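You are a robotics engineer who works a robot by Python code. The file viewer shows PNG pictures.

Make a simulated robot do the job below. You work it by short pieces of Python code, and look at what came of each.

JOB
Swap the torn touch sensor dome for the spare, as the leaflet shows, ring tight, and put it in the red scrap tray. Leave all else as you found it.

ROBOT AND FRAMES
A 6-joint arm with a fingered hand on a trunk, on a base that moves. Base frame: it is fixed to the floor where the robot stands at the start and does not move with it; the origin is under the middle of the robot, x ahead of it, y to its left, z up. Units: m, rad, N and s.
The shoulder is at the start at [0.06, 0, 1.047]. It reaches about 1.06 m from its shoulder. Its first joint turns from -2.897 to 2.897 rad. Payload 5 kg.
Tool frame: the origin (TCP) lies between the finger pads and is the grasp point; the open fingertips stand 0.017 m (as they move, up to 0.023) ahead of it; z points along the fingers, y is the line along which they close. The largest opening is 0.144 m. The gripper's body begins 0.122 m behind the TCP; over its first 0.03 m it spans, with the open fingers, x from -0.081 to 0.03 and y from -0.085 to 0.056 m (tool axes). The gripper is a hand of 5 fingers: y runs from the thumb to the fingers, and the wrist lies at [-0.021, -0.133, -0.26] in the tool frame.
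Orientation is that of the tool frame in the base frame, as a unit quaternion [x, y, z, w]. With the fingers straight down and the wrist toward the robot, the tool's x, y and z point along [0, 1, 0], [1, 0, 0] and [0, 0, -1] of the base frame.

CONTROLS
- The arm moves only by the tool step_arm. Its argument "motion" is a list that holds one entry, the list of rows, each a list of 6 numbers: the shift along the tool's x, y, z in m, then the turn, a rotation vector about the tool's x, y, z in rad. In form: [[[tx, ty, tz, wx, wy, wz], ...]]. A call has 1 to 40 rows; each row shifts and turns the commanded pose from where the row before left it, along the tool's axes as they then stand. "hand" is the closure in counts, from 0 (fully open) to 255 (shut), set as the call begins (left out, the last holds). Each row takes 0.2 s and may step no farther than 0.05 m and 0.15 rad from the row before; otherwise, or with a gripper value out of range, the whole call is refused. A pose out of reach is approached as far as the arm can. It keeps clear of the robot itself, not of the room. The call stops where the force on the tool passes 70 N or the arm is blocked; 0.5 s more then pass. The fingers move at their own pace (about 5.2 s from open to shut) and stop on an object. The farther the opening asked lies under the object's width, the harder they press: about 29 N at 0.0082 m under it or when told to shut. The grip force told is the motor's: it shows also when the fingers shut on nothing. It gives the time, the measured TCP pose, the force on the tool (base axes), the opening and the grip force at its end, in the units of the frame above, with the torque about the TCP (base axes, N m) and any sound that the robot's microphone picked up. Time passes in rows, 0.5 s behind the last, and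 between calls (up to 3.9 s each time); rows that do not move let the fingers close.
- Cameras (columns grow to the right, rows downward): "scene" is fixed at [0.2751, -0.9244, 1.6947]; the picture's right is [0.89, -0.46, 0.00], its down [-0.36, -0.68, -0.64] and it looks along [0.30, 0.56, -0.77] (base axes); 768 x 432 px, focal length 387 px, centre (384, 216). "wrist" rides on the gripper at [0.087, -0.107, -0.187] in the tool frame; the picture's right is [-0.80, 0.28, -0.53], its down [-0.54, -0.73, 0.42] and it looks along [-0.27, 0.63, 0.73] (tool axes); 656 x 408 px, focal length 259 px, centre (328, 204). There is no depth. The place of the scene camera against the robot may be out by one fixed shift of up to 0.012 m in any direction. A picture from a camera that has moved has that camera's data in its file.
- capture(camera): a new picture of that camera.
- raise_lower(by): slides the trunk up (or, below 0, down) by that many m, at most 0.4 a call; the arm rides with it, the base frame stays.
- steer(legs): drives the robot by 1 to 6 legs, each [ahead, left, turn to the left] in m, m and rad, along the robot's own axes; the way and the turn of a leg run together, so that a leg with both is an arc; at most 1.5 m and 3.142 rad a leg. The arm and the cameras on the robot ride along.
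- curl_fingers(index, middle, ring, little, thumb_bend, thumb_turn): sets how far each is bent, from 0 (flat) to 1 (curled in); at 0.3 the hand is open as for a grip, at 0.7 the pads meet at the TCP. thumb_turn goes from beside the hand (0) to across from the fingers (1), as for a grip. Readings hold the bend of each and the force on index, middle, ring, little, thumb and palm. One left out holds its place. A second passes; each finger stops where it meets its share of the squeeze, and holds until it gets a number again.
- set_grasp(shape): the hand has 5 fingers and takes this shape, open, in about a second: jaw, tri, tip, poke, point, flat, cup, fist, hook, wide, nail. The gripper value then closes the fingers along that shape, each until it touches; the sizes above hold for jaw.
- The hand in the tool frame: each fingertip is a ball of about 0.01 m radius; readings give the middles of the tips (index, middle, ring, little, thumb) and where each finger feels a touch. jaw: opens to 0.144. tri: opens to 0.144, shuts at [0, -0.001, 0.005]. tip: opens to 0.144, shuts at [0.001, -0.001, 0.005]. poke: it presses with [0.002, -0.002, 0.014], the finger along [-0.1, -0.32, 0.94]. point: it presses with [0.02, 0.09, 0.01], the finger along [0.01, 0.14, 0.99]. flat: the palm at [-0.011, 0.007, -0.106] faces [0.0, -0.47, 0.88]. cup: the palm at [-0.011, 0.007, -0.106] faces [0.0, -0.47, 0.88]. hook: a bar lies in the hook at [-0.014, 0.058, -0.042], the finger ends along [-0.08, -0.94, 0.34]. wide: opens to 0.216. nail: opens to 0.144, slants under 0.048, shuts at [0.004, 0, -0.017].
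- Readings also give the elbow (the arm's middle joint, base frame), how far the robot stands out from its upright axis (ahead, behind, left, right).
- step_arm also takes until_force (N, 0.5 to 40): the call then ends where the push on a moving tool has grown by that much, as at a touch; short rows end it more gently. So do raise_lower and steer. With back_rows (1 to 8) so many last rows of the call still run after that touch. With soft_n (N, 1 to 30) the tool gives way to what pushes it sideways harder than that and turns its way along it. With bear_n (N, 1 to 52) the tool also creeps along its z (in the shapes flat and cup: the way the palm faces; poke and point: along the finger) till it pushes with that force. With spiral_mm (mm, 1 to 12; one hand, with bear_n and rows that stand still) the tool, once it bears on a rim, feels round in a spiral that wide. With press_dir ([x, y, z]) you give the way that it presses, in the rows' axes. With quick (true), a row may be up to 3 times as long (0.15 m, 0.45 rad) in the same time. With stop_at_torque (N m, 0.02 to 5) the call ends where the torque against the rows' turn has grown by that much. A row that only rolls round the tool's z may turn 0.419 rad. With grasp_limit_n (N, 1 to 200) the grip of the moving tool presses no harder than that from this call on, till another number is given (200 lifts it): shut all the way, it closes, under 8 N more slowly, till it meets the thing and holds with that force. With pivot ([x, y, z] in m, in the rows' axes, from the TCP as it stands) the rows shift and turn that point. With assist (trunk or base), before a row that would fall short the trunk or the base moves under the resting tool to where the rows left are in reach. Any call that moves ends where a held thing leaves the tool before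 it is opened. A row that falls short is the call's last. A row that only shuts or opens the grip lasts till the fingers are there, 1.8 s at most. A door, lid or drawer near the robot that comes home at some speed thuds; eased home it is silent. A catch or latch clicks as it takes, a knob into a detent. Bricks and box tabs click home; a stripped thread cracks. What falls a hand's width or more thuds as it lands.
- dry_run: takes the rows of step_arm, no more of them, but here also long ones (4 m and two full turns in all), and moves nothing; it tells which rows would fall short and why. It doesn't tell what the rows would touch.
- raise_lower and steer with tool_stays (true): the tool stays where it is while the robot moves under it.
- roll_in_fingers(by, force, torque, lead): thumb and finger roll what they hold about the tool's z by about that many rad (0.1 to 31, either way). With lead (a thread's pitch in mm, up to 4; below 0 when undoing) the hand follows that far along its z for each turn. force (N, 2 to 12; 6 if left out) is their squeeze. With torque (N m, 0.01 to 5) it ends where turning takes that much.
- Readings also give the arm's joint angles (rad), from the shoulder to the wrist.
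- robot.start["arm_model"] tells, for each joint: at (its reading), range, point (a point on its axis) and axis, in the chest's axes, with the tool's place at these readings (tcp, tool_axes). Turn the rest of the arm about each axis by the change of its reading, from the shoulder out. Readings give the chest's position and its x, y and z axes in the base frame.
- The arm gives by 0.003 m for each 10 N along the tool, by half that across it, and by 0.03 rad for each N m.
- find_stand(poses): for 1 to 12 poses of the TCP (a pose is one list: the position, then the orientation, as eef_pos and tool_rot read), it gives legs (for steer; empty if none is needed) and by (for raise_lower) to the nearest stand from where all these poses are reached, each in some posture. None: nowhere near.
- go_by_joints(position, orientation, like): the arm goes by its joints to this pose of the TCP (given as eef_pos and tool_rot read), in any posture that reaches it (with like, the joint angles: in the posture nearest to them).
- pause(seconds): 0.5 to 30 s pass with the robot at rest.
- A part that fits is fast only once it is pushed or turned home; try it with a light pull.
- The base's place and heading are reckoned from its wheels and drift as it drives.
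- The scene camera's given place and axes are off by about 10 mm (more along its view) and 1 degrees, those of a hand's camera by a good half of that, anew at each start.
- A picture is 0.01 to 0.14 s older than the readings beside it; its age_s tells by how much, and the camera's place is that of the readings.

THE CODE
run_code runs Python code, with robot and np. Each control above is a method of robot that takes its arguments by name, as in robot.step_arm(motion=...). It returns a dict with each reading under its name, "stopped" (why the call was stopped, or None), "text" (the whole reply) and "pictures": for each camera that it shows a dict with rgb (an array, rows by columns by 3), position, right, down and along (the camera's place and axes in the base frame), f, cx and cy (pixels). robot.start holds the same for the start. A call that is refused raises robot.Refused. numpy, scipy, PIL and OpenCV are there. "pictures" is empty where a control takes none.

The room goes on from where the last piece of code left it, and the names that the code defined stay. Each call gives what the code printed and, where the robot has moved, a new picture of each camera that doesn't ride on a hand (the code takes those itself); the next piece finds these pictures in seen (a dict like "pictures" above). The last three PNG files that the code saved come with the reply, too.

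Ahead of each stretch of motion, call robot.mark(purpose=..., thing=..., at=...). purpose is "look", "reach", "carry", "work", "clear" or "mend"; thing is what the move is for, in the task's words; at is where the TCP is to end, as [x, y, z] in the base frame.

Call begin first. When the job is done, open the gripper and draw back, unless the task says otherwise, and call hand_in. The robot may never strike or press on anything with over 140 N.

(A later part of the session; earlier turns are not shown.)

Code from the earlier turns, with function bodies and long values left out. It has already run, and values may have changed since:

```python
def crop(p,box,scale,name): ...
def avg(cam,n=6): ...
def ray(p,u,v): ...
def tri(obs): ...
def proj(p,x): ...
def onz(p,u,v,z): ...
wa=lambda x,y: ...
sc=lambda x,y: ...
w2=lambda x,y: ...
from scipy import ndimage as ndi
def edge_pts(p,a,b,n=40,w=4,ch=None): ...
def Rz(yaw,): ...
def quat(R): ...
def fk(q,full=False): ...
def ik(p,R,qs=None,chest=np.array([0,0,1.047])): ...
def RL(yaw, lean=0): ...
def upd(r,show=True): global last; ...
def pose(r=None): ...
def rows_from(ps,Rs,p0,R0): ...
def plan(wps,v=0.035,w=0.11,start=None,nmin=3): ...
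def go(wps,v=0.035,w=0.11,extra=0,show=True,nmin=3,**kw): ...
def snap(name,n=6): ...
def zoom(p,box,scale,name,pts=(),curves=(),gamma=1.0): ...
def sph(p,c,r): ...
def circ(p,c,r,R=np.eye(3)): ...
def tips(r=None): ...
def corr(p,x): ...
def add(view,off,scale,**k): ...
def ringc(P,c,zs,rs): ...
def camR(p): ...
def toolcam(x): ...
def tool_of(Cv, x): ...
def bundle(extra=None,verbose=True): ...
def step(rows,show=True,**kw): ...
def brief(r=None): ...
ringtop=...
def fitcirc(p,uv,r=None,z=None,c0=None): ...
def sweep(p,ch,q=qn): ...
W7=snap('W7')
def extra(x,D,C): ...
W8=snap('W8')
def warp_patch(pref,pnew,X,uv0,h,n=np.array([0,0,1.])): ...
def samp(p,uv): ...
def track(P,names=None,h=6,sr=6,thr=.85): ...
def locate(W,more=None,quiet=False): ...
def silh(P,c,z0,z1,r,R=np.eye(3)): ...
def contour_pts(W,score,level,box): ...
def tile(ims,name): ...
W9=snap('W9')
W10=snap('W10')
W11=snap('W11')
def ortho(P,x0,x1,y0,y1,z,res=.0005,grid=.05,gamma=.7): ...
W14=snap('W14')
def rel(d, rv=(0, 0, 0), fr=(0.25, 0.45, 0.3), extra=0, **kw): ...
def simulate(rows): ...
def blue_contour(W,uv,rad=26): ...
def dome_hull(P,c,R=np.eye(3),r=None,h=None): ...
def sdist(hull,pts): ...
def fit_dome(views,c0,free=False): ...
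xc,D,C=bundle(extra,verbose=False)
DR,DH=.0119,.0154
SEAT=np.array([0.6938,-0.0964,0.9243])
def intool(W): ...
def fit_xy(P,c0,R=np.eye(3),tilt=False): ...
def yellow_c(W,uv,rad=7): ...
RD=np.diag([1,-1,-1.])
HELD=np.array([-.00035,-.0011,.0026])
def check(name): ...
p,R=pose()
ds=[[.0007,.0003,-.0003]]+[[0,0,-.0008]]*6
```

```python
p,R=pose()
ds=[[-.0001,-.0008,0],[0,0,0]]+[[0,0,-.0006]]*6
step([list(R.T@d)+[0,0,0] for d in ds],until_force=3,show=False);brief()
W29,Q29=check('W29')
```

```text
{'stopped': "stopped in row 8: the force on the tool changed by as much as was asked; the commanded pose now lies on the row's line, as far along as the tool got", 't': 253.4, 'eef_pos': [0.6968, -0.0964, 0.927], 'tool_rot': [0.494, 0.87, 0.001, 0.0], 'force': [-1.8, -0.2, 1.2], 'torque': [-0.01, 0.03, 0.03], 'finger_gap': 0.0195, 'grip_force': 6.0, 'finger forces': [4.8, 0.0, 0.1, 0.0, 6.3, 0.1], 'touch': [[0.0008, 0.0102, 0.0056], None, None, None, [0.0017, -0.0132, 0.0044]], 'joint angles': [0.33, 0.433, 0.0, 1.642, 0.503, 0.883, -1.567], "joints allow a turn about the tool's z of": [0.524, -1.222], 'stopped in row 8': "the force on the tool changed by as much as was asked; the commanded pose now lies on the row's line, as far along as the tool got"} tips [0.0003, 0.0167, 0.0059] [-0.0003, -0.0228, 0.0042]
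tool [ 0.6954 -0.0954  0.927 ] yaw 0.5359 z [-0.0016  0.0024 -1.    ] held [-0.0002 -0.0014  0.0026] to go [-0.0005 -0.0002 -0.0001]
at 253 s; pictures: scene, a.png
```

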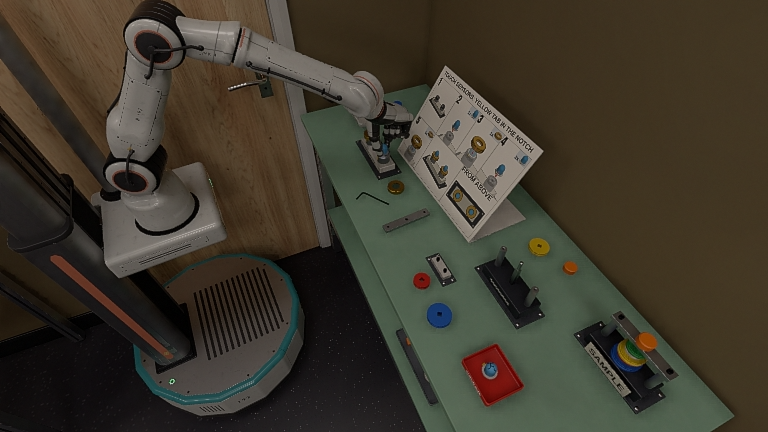

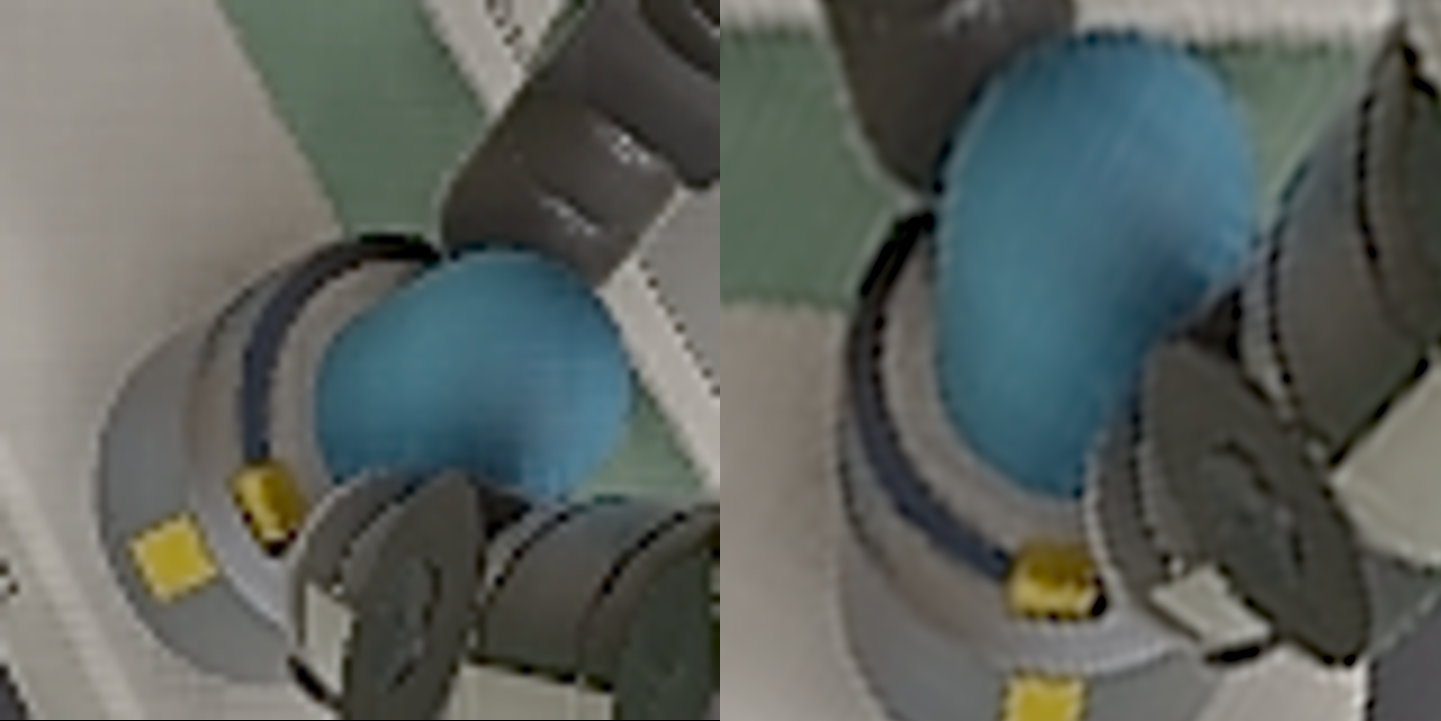

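```python
p,R=pose()
step([list(R.T@[-.0005,0,-.0005])+[0,0,0],list(R.T@[0,0,-.0005])+[0,0,0],[0]*6,[0]*6],show=False);brief()
robot.mark(purpose='clear',thing='spare dome',at=[0.694,-0.096,0.96])
step([[0]*6],hand=146,show=False);brief()
W30=snap('W30');Q30=locate(W30)
print(fit_xy(Q30,SEAT,tilt=True),fit_xy(C['W16'],SEAT,tilt=True))
tile([ortho(Q,SEAT[0]-.03,SEAT[0]+.03,SEAT[1]-.03,SEAT[1]+.03,.9088,res=.06/720,grid=0,gamma=.6) for Q in (C['W16'],Q30)],'a.png')
Q14=locate(W14)
rt=np.array([(268,124),(340,148),(400,210),(430,290),(425,380),(385,445),(310,480),(240,460),(175,400),(142,300),(155,205),(205,142)])/6+[270,215]
print(fitcirc(Q14,rt,r=.0247,c0=[.683,-.2,.864]),fitcirc(Q14,rt,z=.864,c0=[.683,-.2,.864]))
print(fitcirc(C['W3'],ringtop,r=.0247,c0=SEAT))
zoom(Q14,(270,215,360,320),9,'b.png',gamma=.7,pts=rt)
```

```text
{'stopped': None, 't': 254.2, 'eef_pos': [0.6946, -0.0962, 0.9259], 'tool_rot': [0.494, 0.87, 0.001, 0.0], 'force': [-0.6, 0.2, -0.2], 'mean force': [0.36, -0.14, 0.25], 'torque': [0.01, -0.02, -0.01], 'finger_gap': 0.019, 'grip_force': 5.9, 'finger forces': [5.4, 0.1, 0.1, 0.1, 5.3, 0.1], 'touch': [[0.0001, 0.0092, 0.0057], None, None, None, [0.0013, -0.0138, 0.004]], 'joint angles': [0.332, 0.428, 0.0, 1.649, 0.506, 0.881, -1.571], "joints allow a turn about the tool's z of": [0.524, -1.222]} tips [0.0003, 0.0167, 0.0059] [-0.0003, -0.0228, 0.0042]
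{'stopped': None, 't': 256.1, 'eef_pos': [0.6954, -0.0942, 0.9259], 'tool_rot': [0.494, 0.87, 0.001, 0.0], 'force': [1.0, -0.5, 0.4], 'mean force': [0.0, 0.12, 0.03], 'torque': [0.02, 0.05, -0.02], 'finger_gap': 0.0604, 'grip_force': 0.1, 'finger forces': [0.1, 0.0, 0.0, 0.1, 0.1, 0.0], 'joint angles': [0.332, 0.429, 0.0, 1.649, 0.508, 0.88, -1.571], "joints allow a turn about the tool's z of": [0.524, -1.222]} tips [-0.0002, 0.0408, 0.0064] [-0.0001, -0.0418, 0.0041]
marks {'FL': 0.2, 'FR': 0.3, 'sFL': 0.3, 'sFR': 0.4, 'lBL': 1.1, 'red': 0.3, 'blue': 0.4, 'tA': 0.2, 'tB': 0.3, 'tC': 0.1, 'tD': 0.6} tool [ 0.6944 -0.0949  0.9261]
(array([ 0.693 , -0.0962,  0.9243]), array([-0.0048, -0.0346]), np.float64(0.012180410279349844)) (array([ 0.6939, -0.0964,  0.9243]), array([-0.001 ,  0.0035]), np.float64(0.01214428292086414))
marks {'FL': 0.7, 'FR': 1.0, 'BR': 0.6, 'sFL': 2.2, 'sFR': 0.6, 'sBR': 0.2, 'barh': 0.4} tool [ 0.6814 -0.2012  0.8684]
(array([ 0.6787, -0.2016,  0.8636,  0.0247]), np.float64(0.0005854094452211953)) (array([ 0.6784, -0.2014,  0.864 ,  0.0246]), np.float64(0.000589281370762116))
(array([ 0.6934, -0.0963,  0.9117,  0.0247]), np.float64(0.0005324954558901494))
at 256 s; pictures: scene, a.png, b.png
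```

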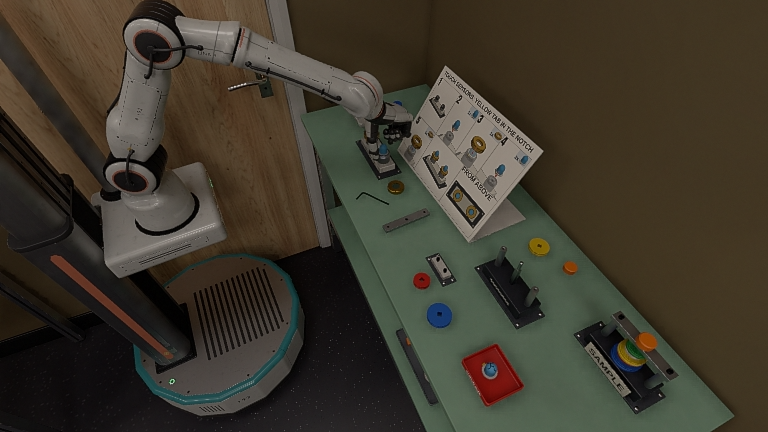

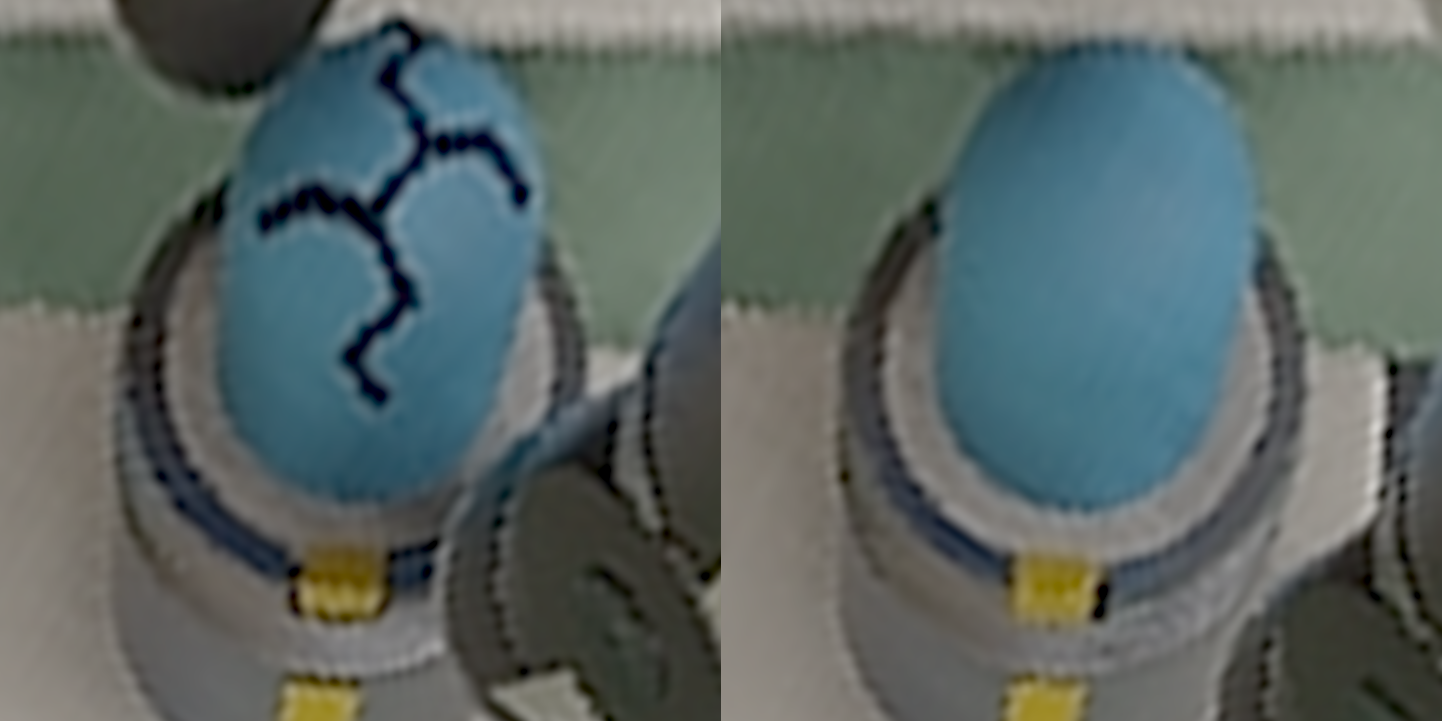

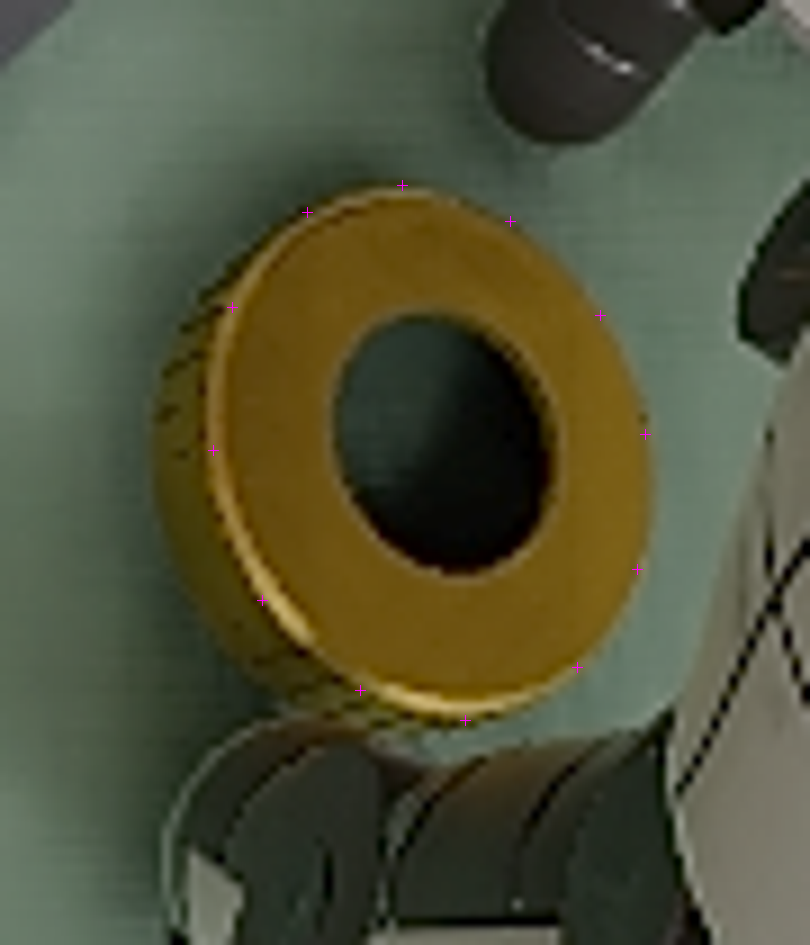

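```python
RC=np.array([0.679,-0.2016,0.8636])
robot.mark(purpose='reach',thing='ring',at=[0.680,-0.201,0.866])
go([([0.693,-0.102,0.955],Rz(0.5)),([0.682,-0.19,0.925],Rz(0.23)),([0.680,-0.2008,0.877],Rz(0.2))],v=0.022,show=False);brief()
W31=snap('W31');Q31=locate(W31)
p,R=tool_of(Q31,xc);print(R.T@(RC-p))
zoom(Q31,(270,215,360,320),8,'a.png',gamma=.7,curves=[circ(Q31,RC,.0247),circ(Q31,RC,.0127)])
tile([zoom(Q,tuple(int(a) for a in np.r_[proj(Q,SEAT)-[55,25],proj(Q,SEAT)+[25,65]]),9,None,gamma=.7,curves=[sph(Q,SEAT,.012),circ(Q,SEAT-[0,0,DH],.016)]) for Q in (C['W13'],Q31)],'b.png')
print(fit_dome([Q30,Q31],SEAT))
```

```text
{'stopped': None, 't': 258.5, 'eef_pos': [0.6797, -0.2019, 0.8775], 'tool_rot': [0.63, 0.777, 0.0, 0.002], 'force': [0.5, 0.4, -0.6], 'torque': [-0.01, 0.03, -0.01], 'finger_gap': 0.0604, 'grip_force': 0.0, 'finger forces': [0.0, 0.1, 0.0, 0.0, 0.0, 0.0], 'joint angles': [0.469, 0.468, 0.0, 1.723, 0.623, 0.651, -1.443], "joints allow a turn about the tool's z of": [0.349, -1.571]} tips [-0.0002, 0.0408, 0.0064] [-0.0001, -0.0418, 0.0041]
marks {'FL': 0.2, 'FR': 0.2, 'BR': 0.4, 'sFL': 0.3, 'sFR': 0.0, 'sBR': 0.2} tool [ 0.6793 -0.2018  0.8778]
[ 0.0002 -0.0003  0.0142]
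(array([ 0.693 , -0.0963,  0.9246,  0.0119,  0.0154]), np.float64(0.1424632048219343))
at 259 s; pictures: scene, a.png, b.png
```

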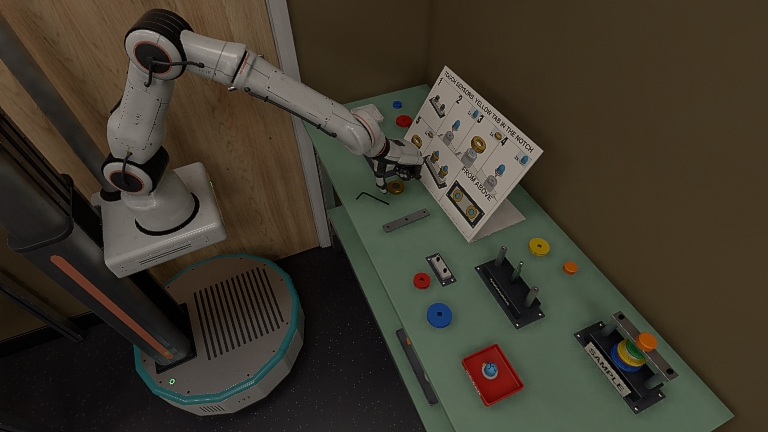

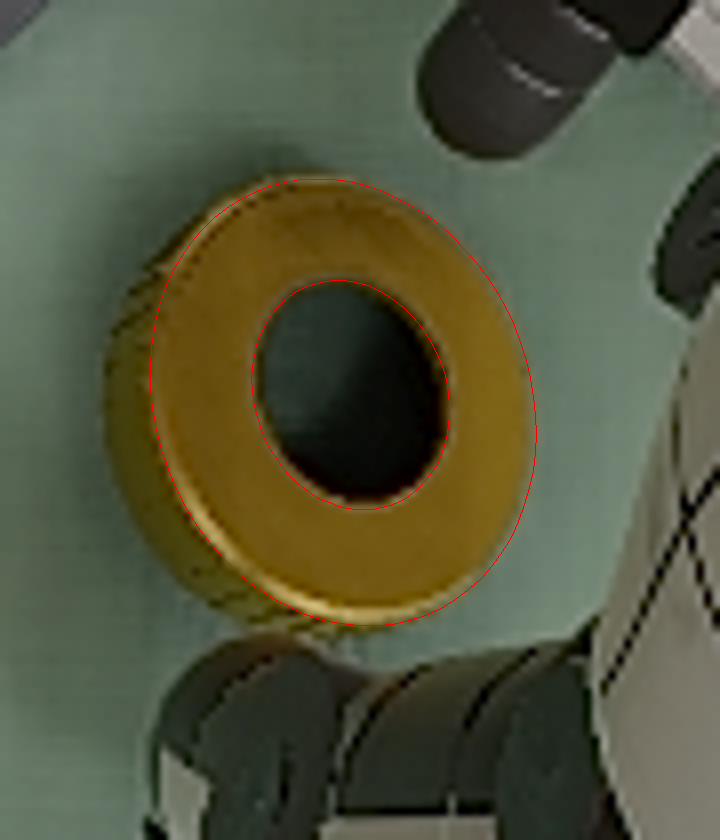

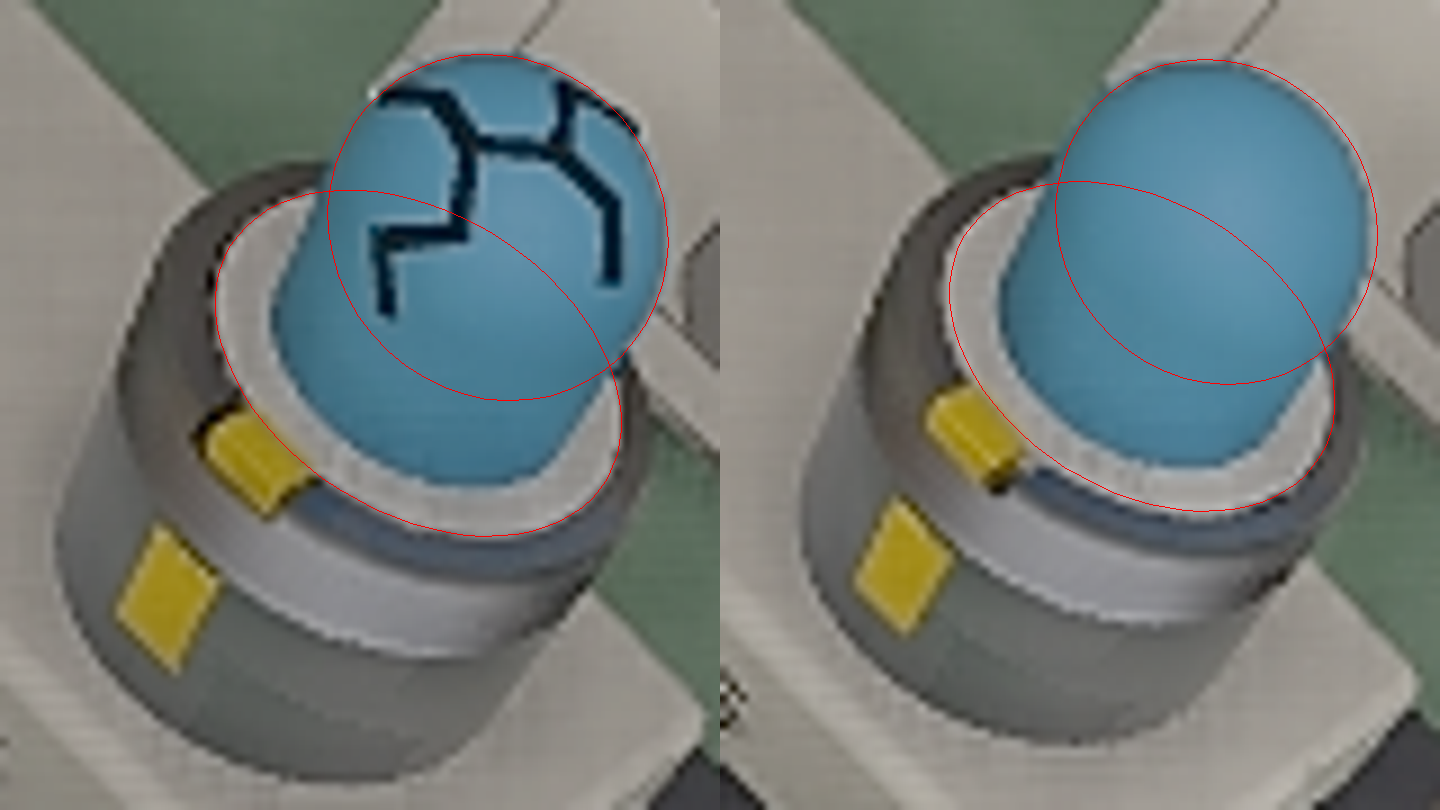

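```python
step([[0,0,.003,0,0,0]]*2+[[0,0,.0015,0,0,0]]*5,until_force=2.5,hand=153,show=False);brief()
step([[0]*6]*7,hand=255,grasp_limit_n=8,bear_n=3,show=False);brief()
W32=snap('W32');Q32=locate(W32)
zoom(Q32,(270,215,360,320),8,'a.png',gamma=.7,curves=[circ(Q32,RC,.0247),circ(Q32,RC,.0127)])
```

```text
{'stopped': "stopped in row 7: the force on the tool changed by as much as was asked; the commanded pose now lies on the row's line, as far along as the tool got", 't': 260.5, 'eef_pos': [0.6806, -0.2036, 0.8668], 'tool_rot': [0.63, 0.777, 0.001, 0.002], 'force': [-0.7, 0.4, 1.2], 'torque': [-0.02, -0.04, -0.05], 'finger_gap': 0.0569, 'grip_force': 0.0, 'finger forces': [0.6, 0.1, 0.0, 0.0, 0.0, 0.0], 'touch': [[0.0046, 0.0421, 0.018], None, None, None, None], 'joint angles': [0.469, 0.487, 0.0, 1.723, 0.649, 0.635, -1.468], "joints allow a turn about the tool's z of": [0.349, -1.571], 'stopped in row 7': "the force on the tool changed by as much as was asked; the commanded pose now lies on the row's line, as far along as the tool got"} tips [-0.0001, 0.0391, 0.0062] [0.0003, -0.0402, 0.004]
{'stopped': None, 't': 263.1, 'eef_pos': [0.6797, -0.2034, 0.8671], 'tool_rot': [0.63, 0.777, 0.001, 0.002], 'force': [0.6, -0.1, 2.6], 'mean force': [0.23, -0.53, 2.97], 'torque': [-0.03, -0.05, 0.0], 'finger_gap': 0.0446, 'grip_force': 8.6, 'finger forces': [8.5, 0.0, 0.1, 0.1, 8.1, 0.1], 'touch': [[0.0017, 0.0258, 0.0083], None, None, None, [0.0007, -0.0255, 0.0056]], 'joint angles': [0.471, 0.485, 0.0, 1.724, 0.653, 0.634, -1.47], "joints allow a turn about the tool's z of": [0.349, -1.571]} tips [-0.0006, 0.032, 0.0052] [0.0004, -0.0333, 0.0038]
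marks {'FL': 0.1, 'FR': 0.4, 'BR': 0.5, 'sFR': 0.3, 'sBR': 0.3, 'barh': 0.6} tool [ 0.6795 -0.2033  0.8682]
at 263 s; pictures: scene, a.png
```

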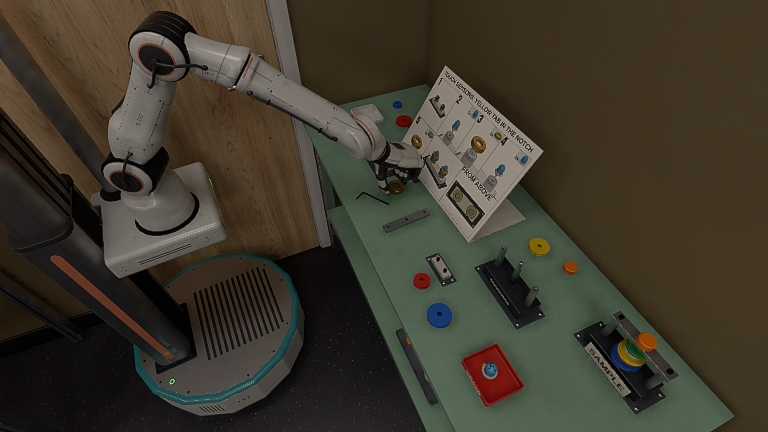

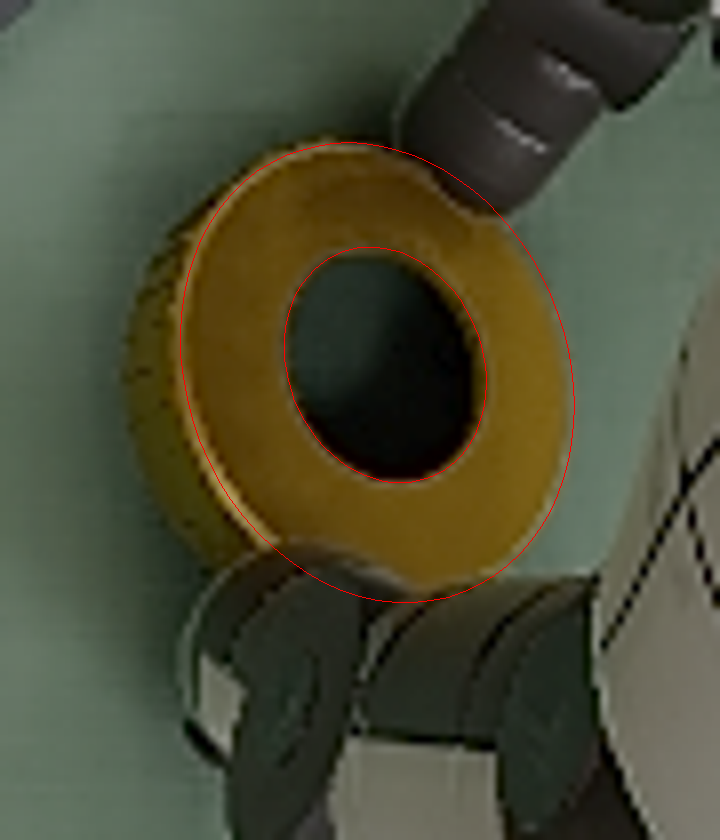

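```python
robot.mark(purpose='carry',thing='ring onto the new dome',at=[0.6935,-0.097,0.923])
step([[0,0,-z,0,0,0] for z in (.003,.005,.007,.007)],show=False);brief()
W33=snap('W33')
tile([zoom(w,(270,215,360,320),8,None,gamma=.7) for w in (W32,W33)],'a.png')
```

```text
{'stopped': None, 't': 264.4, 'eef_pos': [0.6801, -0.2041, 0.8869], 'tool_rot': [0.63, 0.777, 0.001, 0.002], 'force': [-0.2, -0.1, -0.7], 'torque': [0.01, 0.01, -0.02], 'finger_gap': 0.0446, 'grip_force': 8.1, 'finger forces': [7.0, 0.0, 0.0, 0.0, 7.0, 0.0], 'touch': [[0.0007, 0.0242, 0.0052], None, None, None, [-0.0001, -0.0243, 0.0038]], 'joint angles': [0.473, 0.456, 0.0, 1.714, 0.597, 0.668, -1.428], "joints allow a turn about the tool's z of": [0.349, -1.396]} tips [-0.0006, 0.032, 0.0052] [0.0004, -0.0333, 0.0038]
at 264 s; pictures: scene, a.png
```

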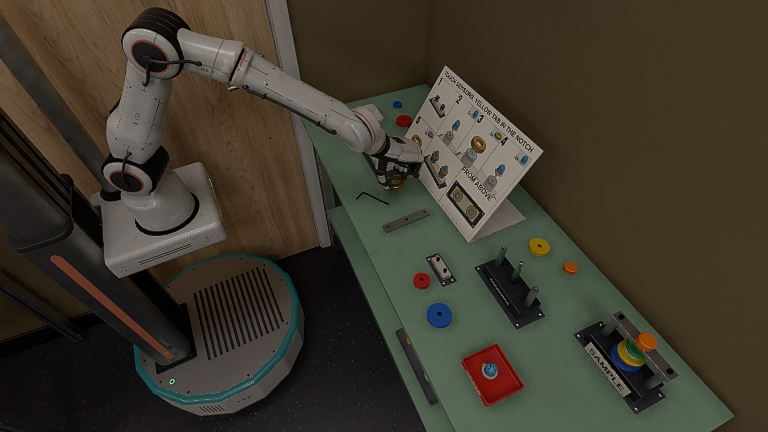

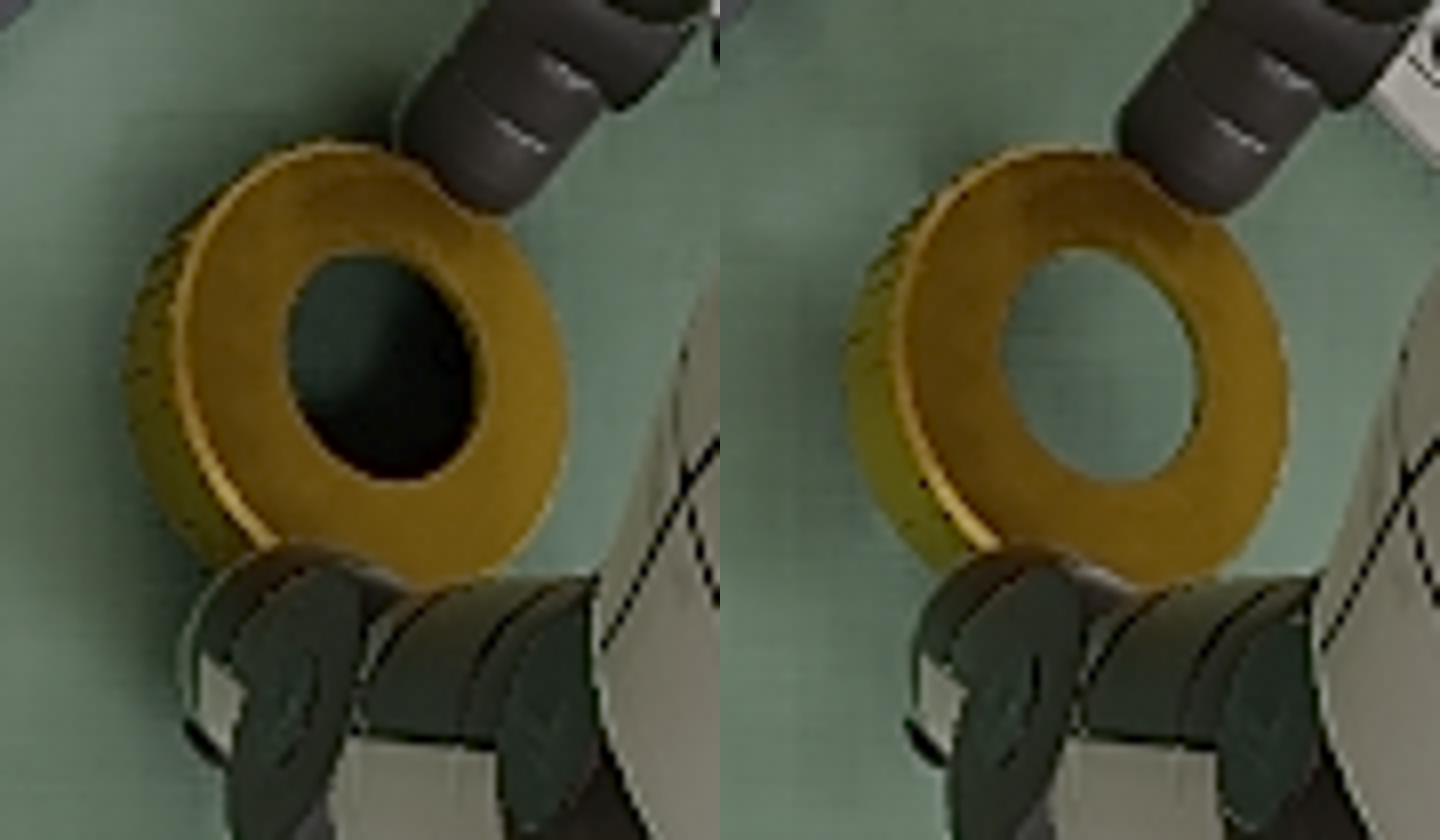

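```python
def hole_pts(P,c):
    a=P['rgb'].astype(float);y=(a[...,0]-a[...,2])/(a.sum(2)+20)
    uv0=proj(P,c);out=[]
    for e in circ(P,c,.0125)[:-1:2]:
        d=e-uv0;L=np.linalg.norm(d);d/=L;s=np.arange(L-4,L+4,.1)
        pr=ndi.map_coordinates(y,[uv0[1]+d[1]*s-.5,uv0[0]+d[0]*s-.5],order=1)
        g=ndi.gaussian_filter1d(pr,6,order=1);out.append(uv0+d*s[g.argmax()])
    return np.array(out)
def outer_pts(P,c,sel):
    a=P['rgb'].astype(float);y=(a[...,0]-a[...,2])/(a.sum(2)+20)
    uv0=proj(P,c);out=[]
    for e in circ(P,c,.0247)[:-1]:
        d=e-uv0;L=np.linalg.norm(d);d/=L;s=np.arange(L-4,L+4,.1)
        if not sel(d): continue
        pr=ndi.map_coordinates(y,[uv0[1]+d[1]*s-.5,uv0[0]+d[0]*s-.5],order=1)
        g=ndi.gaussian_filter1d(pr,6,order=1);out.append(uv0+d*s[g.argmin()])
    return np.array(out)
p,R=tool_of(Q32,xc);RT=R.T@(RC-p);print(RT)
P=intool(W33);hp=hole_pts(P,RT);print(fitcirc(P,hp,z=RT[2],c0=RT))
YR=1.4
tgt=np.array([.6933,-.0963,0])-Rz(YR)@np.array([.0023,-.0002,0]);print(tgt)
wps=[([0.681,-0.198,0.94],Rz(0.4)),([tgt[0]-.002,-0.115,0.972],Rz(YR-.15)),([tgt[0],tgt[1],0.950],Rz(YR))]
rows=plan(wps,v=.022,w=.12);simulate(rows)
step(rows,show=False);brief()
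W34=snap('W34');Q34=locate(W34)
P=intool(W34);hp=hole_pts(P,RT);print(fitcirc(P,hp,z=RT[2],c0=RT))
tile([zoom(w,(260,215,360,320),7,None,gamma=.7,curves=[circ(P,[.0023,-.0002,.0046],r) for r in (.0247,.0127)]) for w in (W33,W34)],'a.png')
```

```text
[ 0.0018 -0.0001  0.0046]
(array([ 0.0025, -0.0007,  0.0046,  0.0124]), np.float64(0.0005431880356848353))
[ 0.6956 -0.0965  0.    ]
max step [0.03 0.04 0.   0.07 0.06 0.12 0.12] min J6 0.67 end [ 0.35  0.75  0.    1.09  0.09  1.76 -2.42] 13
{'stopped': None, 't': 267.3, 'eef_pos': [0.6982, -0.0951, 0.9518], 'tool_rot': [0.085, 0.996, 0.0, -0.001], 'force': [0.8, -0.4, -0.7], 'torque': [-0.01, -0.01, 0.07], 'finger_gap': 0.0446, 'grip_force': 8.2, 'finger forces': [6.9, 0.0, 0.0, 0.0, 6.8, 0.0], 'touch': [[0.0001, 0.0238, 0.0057], None, None, None, [-0.0005, -0.0239, 0.0047]], 'joint angles': [0.347, 0.742, 0.0, 1.089, 0.091, 1.768, -2.414], "joints allow a turn about the tool's z of": [1.396, -0.349]} tips [-0.0006, 0.032, 0.0052] [0.0004, -0.0333, 0.0038]
marks {'FL': 0.2, 'FR': 0.7, 'sFR': 0.2, 'sBR': 0.2, 'tA': 0.2, 'tB': 0.5, 'tD': 1.5, 'hex2': 0.6} tool [ 0.6966 -0.0956  0.9516]
(array([ 0.0024, -0.0005,  0.0046,  0.0124]), np.float64(0.0009371365184831452))
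at 267 s; pictures: scene, a.png
```

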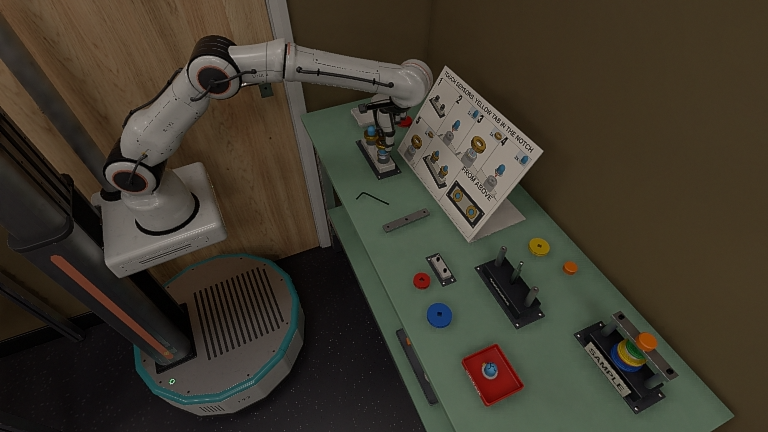

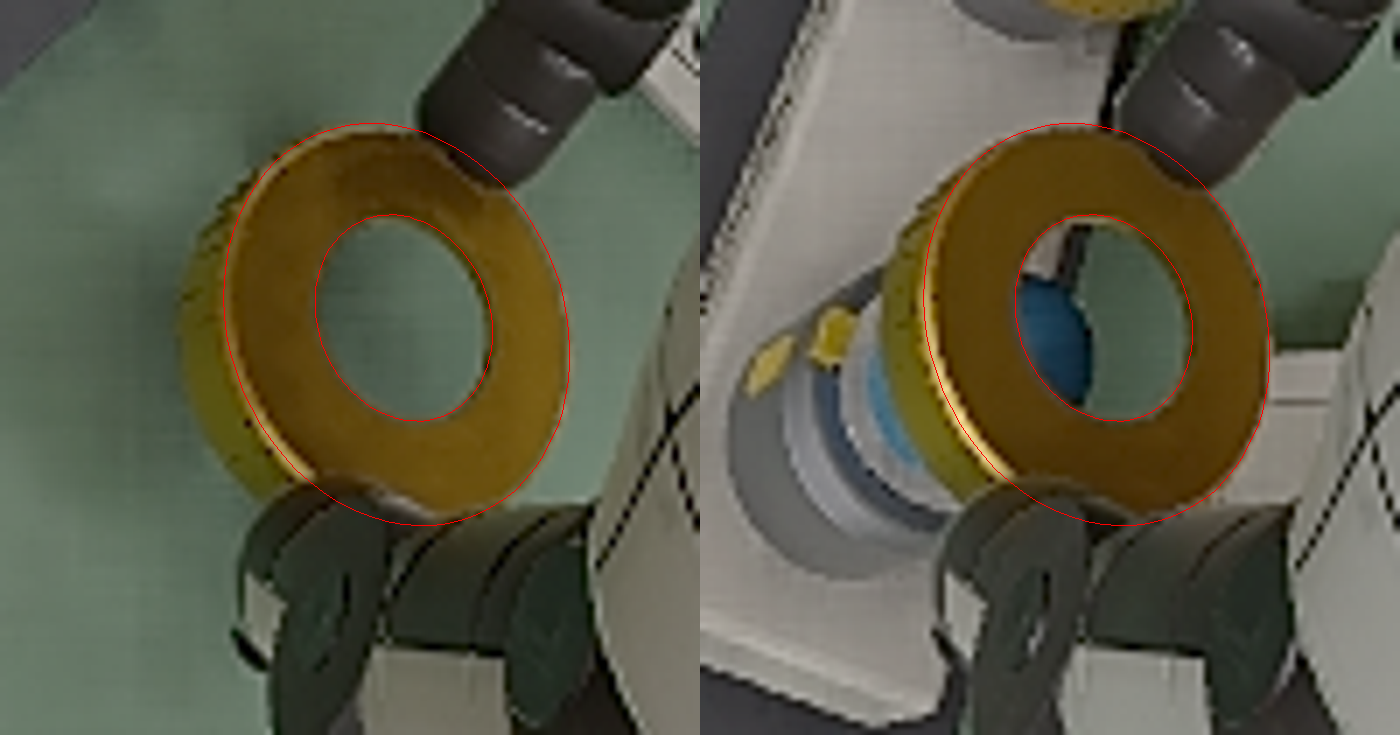

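```python
RT=np.array([.0022,-.0004,.0046])
for nm,W in (('7',W7),('8',W8),('9',W9),('10',W10),('11',W11)):
    Q=locate(W,quiet=True);print(nm,fit_xy(Q,SEAT)[0],tool_of(Q,xc)[0])
AXIS=np.array([.6934,-.0963])
def checkring(name,W=None):
    W=W or snap(name);Q=locate(W,quiet=True);p,R=tool_of(Q,xc)
    print('tool',p,'yaw',np.arctan2(R[1,1],R[0,1]).round(3),'z',R[:,2],'ring top',p+R@RT,'to go',AXIS-(p+R@RT)[:2])
    tile([zoom(W,(255,215,355,315),7,None,gamma=.6),zoom(W,(255,215,355,315),7,None,gamma=.6,curves=[circ(Q,p+R@RT,r) for r in (.0247,.0127)]+[sph(Q,np.r_[AXIS,.9244],.012),circ(Q,np.r_[AXIS,.909],.016),circ(Q,np.r_[AXIS,.8735],.0195)])],'a.png')
    return W,Q
checkring('W34',W34)
```

```text
7 [ 0.6944 -0.0951  0.9243] [ 0.6912 -0.0951  0.912 ]
8 [ 0.6941 -0.095   0.9243] [ 0.6928 -0.0953  0.9135]
9 [ 0.6937 -0.0954  0.9243] [ 0.6932 -0.0954  0.914 ]
10 [ 0.6931 -0.0961  0.9243] [ 0.6942 -0.0959  0.9154]
11 [ 0.6931 -0.0964  0.9243] [ 0.6933 -0.0954  0.9228]
tool [ 0.6966 -0.0956  0.9516] yaw 1.399 z [-0.0009  0.0002 -1.    ] ring top [ 0.6944 -0.0956  0.947 ] to go [-0.001  -0.0007]
at 267 s; pictures: a.png
```

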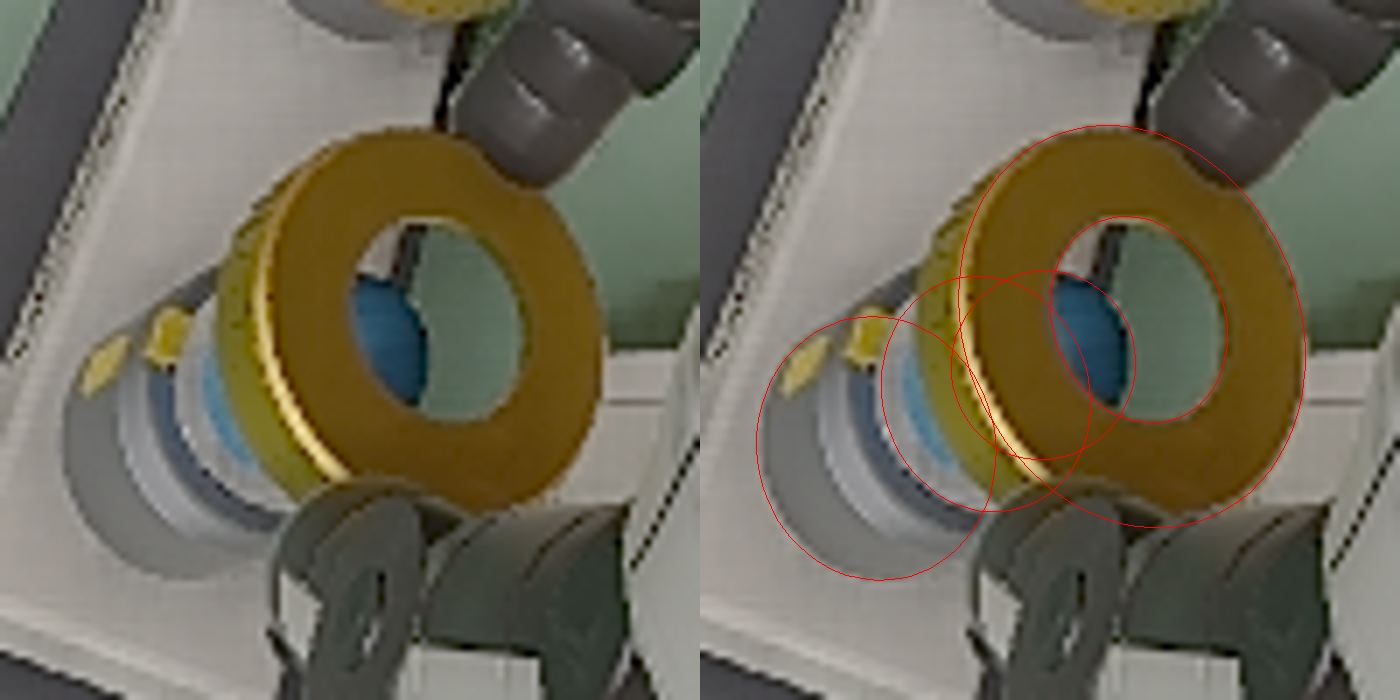

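```python
rel([-.0004,0,-.0135],fr=(.2,.3,.3,.2),until_force=2.5)
W35,Q35=checkring('W35');print(fit_xy(Q35,SEAT)[0])
```

```text
{'stopped': None, 't': 268.4, 'eef_pos': [0.6964, -0.0968, 0.9377], 'tool_rot': [0.086, 0.996, 0.0, -0.001], 'force': [0.2, 0.6, -0.7], 'torque': [-0.02, 0.02, -0.02], 'finger_gap': 0.0446, 'grip_force': 8.1, 'finger forces': [6.9, 0.0, 0.0, 0.1, 6.8, 0.0], 'touch': [[0.0004, 0.0238, 0.0054], None, None, None, [0.0001, -0.0246, 0.0036]], 'joint angles': [0.351, 0.749, 0.0, 1.114, 0.108, 1.737, -2.419], "joints allow a turn about the tool's z of": [1.396, -0.349]} tips [-0.0006, 0.032, 0.0052] [0.0004, -0.0333, 0.0038]
tool [ 0.6952 -0.0966  0.9385] yaw 1.398 z [-0.0025  0.0021 -1.    ] ring top [ 0.6929 -0.0966  0.9339] to go [0.0005 0.0003]
[ 0.6939 -0.0952  0.9243]
at 268 s; pictures: scene, a.png
```

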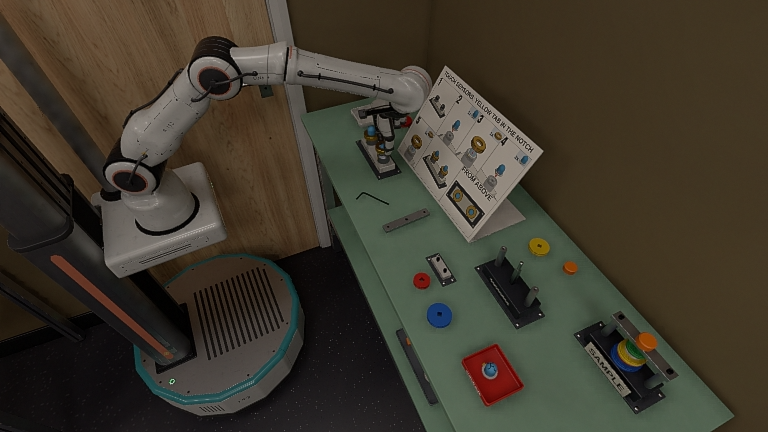

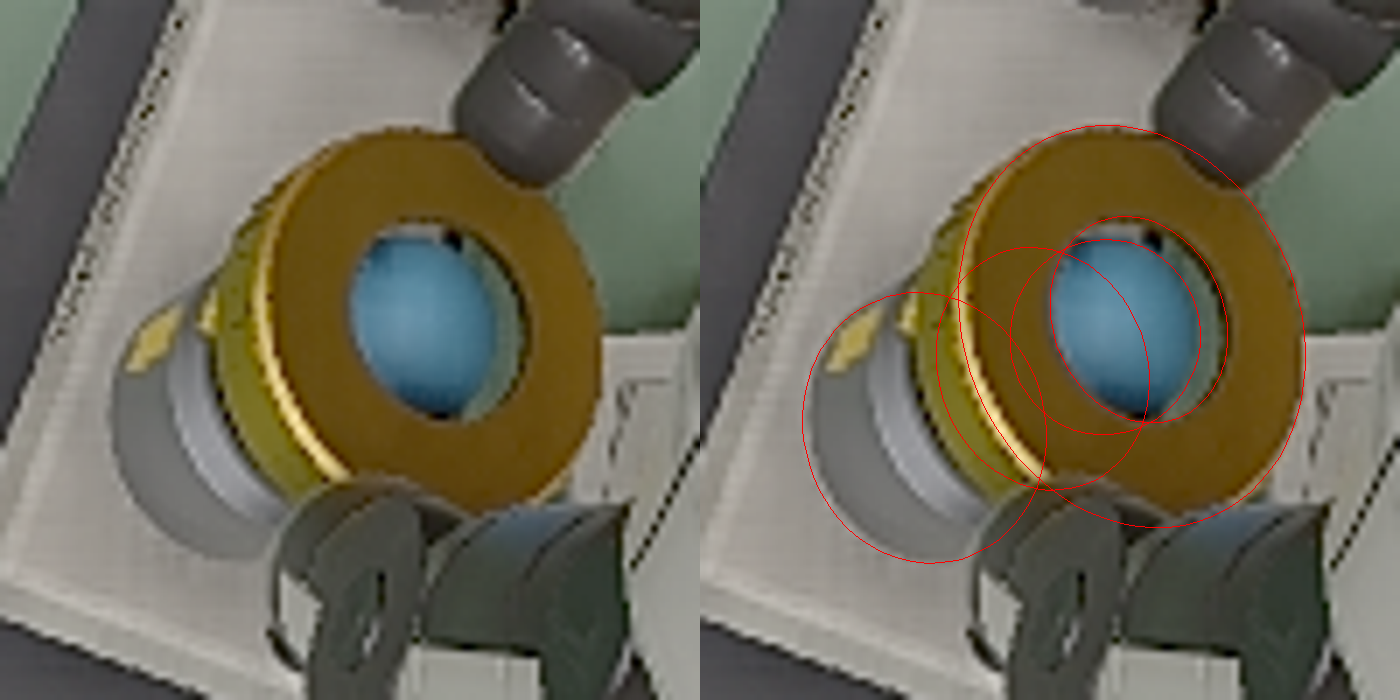

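```python
p,R=pose()
ds=[[.0001,.0005,-.0015]]+[[0,0,-.0018]]*10
step([list(R.T@d)+[0,0,0] for d in ds],until_force=2.5,show=False);brief()
W36,Q36=checkring('W36');print(fit_xy(Q36,SEAT)[0])
```

```text
{'stopped': "stopped in row 10: the force on the tool changed by as much as was asked; the commanded pose now lies on the row's line, as far along as the tool got", 't': 271.0, 'eef_pos': [0.6968, -0.0961, 0.9232], 'tool_rot': [0.086, 0.996, 0.0, -0.001], 'force': [-1.7, -2.1, 0.3], 'torque': [-0.01, 0.0, -0.01], 'finger_gap': 0.0453, 'grip_force': 8.0, 'finger forces': [6.5, 0.0, 0.0, 0.0, 7.6, 0.1], 'touch': [[-0.0002, 0.0238, 0.005], None, None, None, [0.0003, -0.0243, 0.0046]], 'joint angles': [0.349, 0.761, 0.0, 1.131, 0.124, 1.703, -2.421], "joints allow a turn about the tool's z of": [1.396, -0.524], 'stopped in row 10': "the force on the tool changed by as much as was asked; the commanded pose now lies on the row's line, as far along as the tool got"} tips [-0.0003, 0.0314, 0.0045] [0.0004, -0.0333, 0.0038]
tool [ 0.6956 -0.0962  0.9222] yaw 1.398 z [-0.0038  0.0013 -1.    ] ring top [ 0.6933 -0.0962  0.9176] to go [ 0.0001 -0.0001]
[ 0.6937 -0.0956  0.9243]
at 271 s; pictures: scene, a.png
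```

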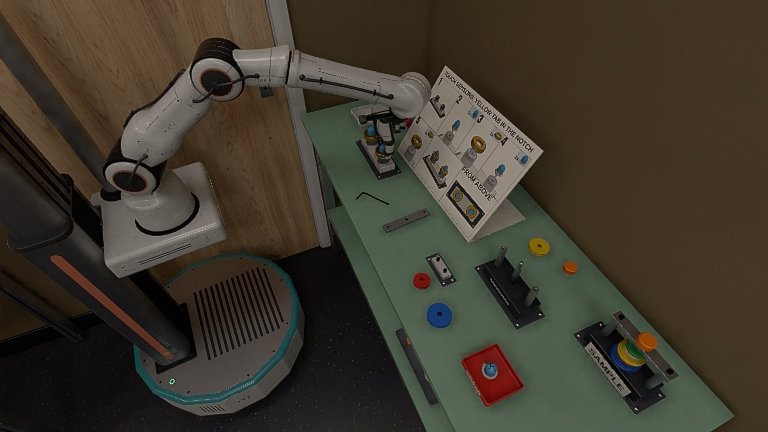

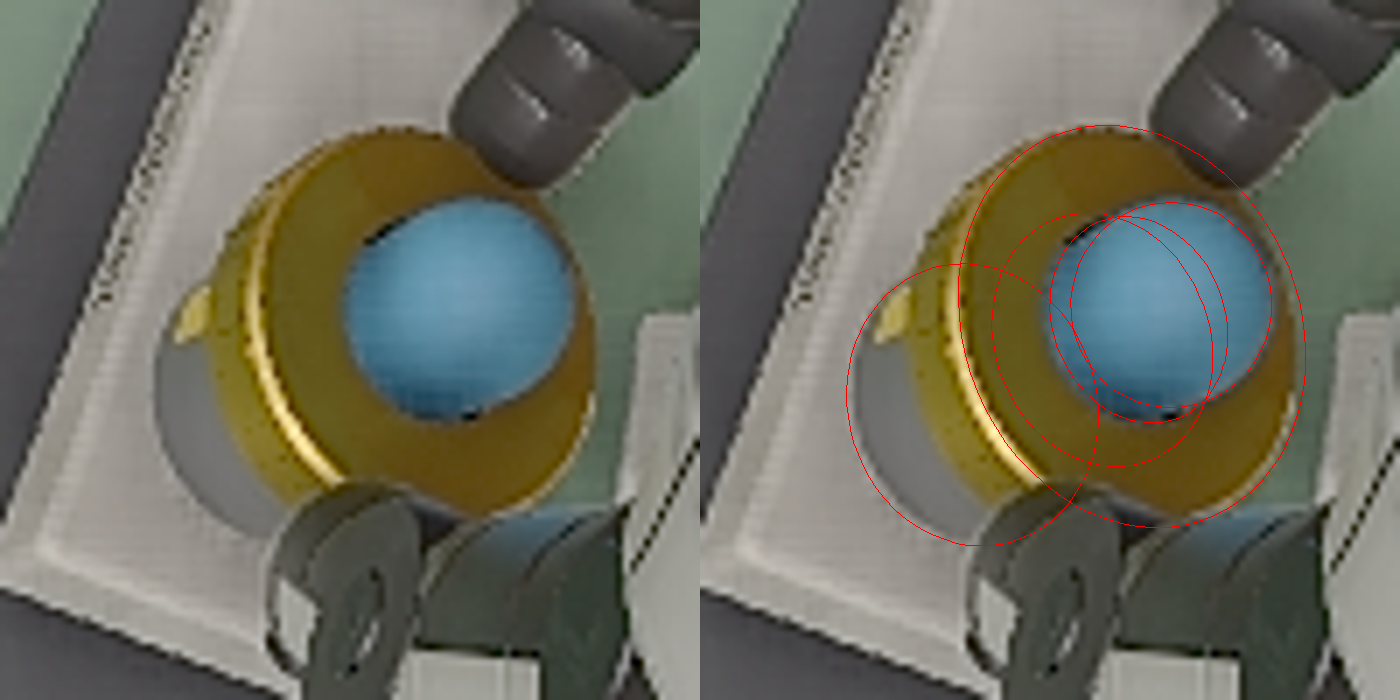

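```python
robot.mark(purpose='work',thing='ring: screw down tight',at=[0.6935,-0.096,0.912])
p,R=pose();d=R.T@[-.0006,-.0004,0]
angs=[0,.05,.1,.14,.16,.16,.16,.14,.09,.05]
rows=[[0,0,0,0,0,a] for a in angs];rows[0][:3]=list(d)
step(rows,bear_n=2.5,pivot=[.0028,-.0005,0],stop_at_torque=.3,show=False);brief()
W37,Q37=checkring('W37')
```

```text
{'stopped': None, 't': 273.3, 'eef_pos': [0.6963, -0.0971, 0.9235], 'tool_rot': [0.574, 0.819, -0.001, -0.002], 'force': [-0.9, 0.1, 1.6], 'torque': [-0.03, -0.04, 0.04], 'finger_gap': 0.0446, 'grip_force': 8.6, 'finger forces': [6.4, 0.0, 0.0, 0.0, 7.7, 0.0], 'touch': [[-0.0006, 0.0243, 0.0057], None, None, None, [0.0011, -0.024, 0.0043]], 'joint angles': [0.307, 0.386, 0.0, 1.723, 0.508, 0.712, -1.328], "joints allow a turn about the tool's z of": [0.349, -1.571]} tips [0.0021, 0.0325, 0.0072] [0.0004, -0.0333, 0.0038]
tool [ 0.6934 -0.0974  0.9231] yaw 0.361 z [-0.0025 -0.0036 -1.    ] ring top [ 0.6923 -0.0955  0.9185] to go [ 0.0011 -0.0008]
at 273 s; pictures: scene, a.png
```

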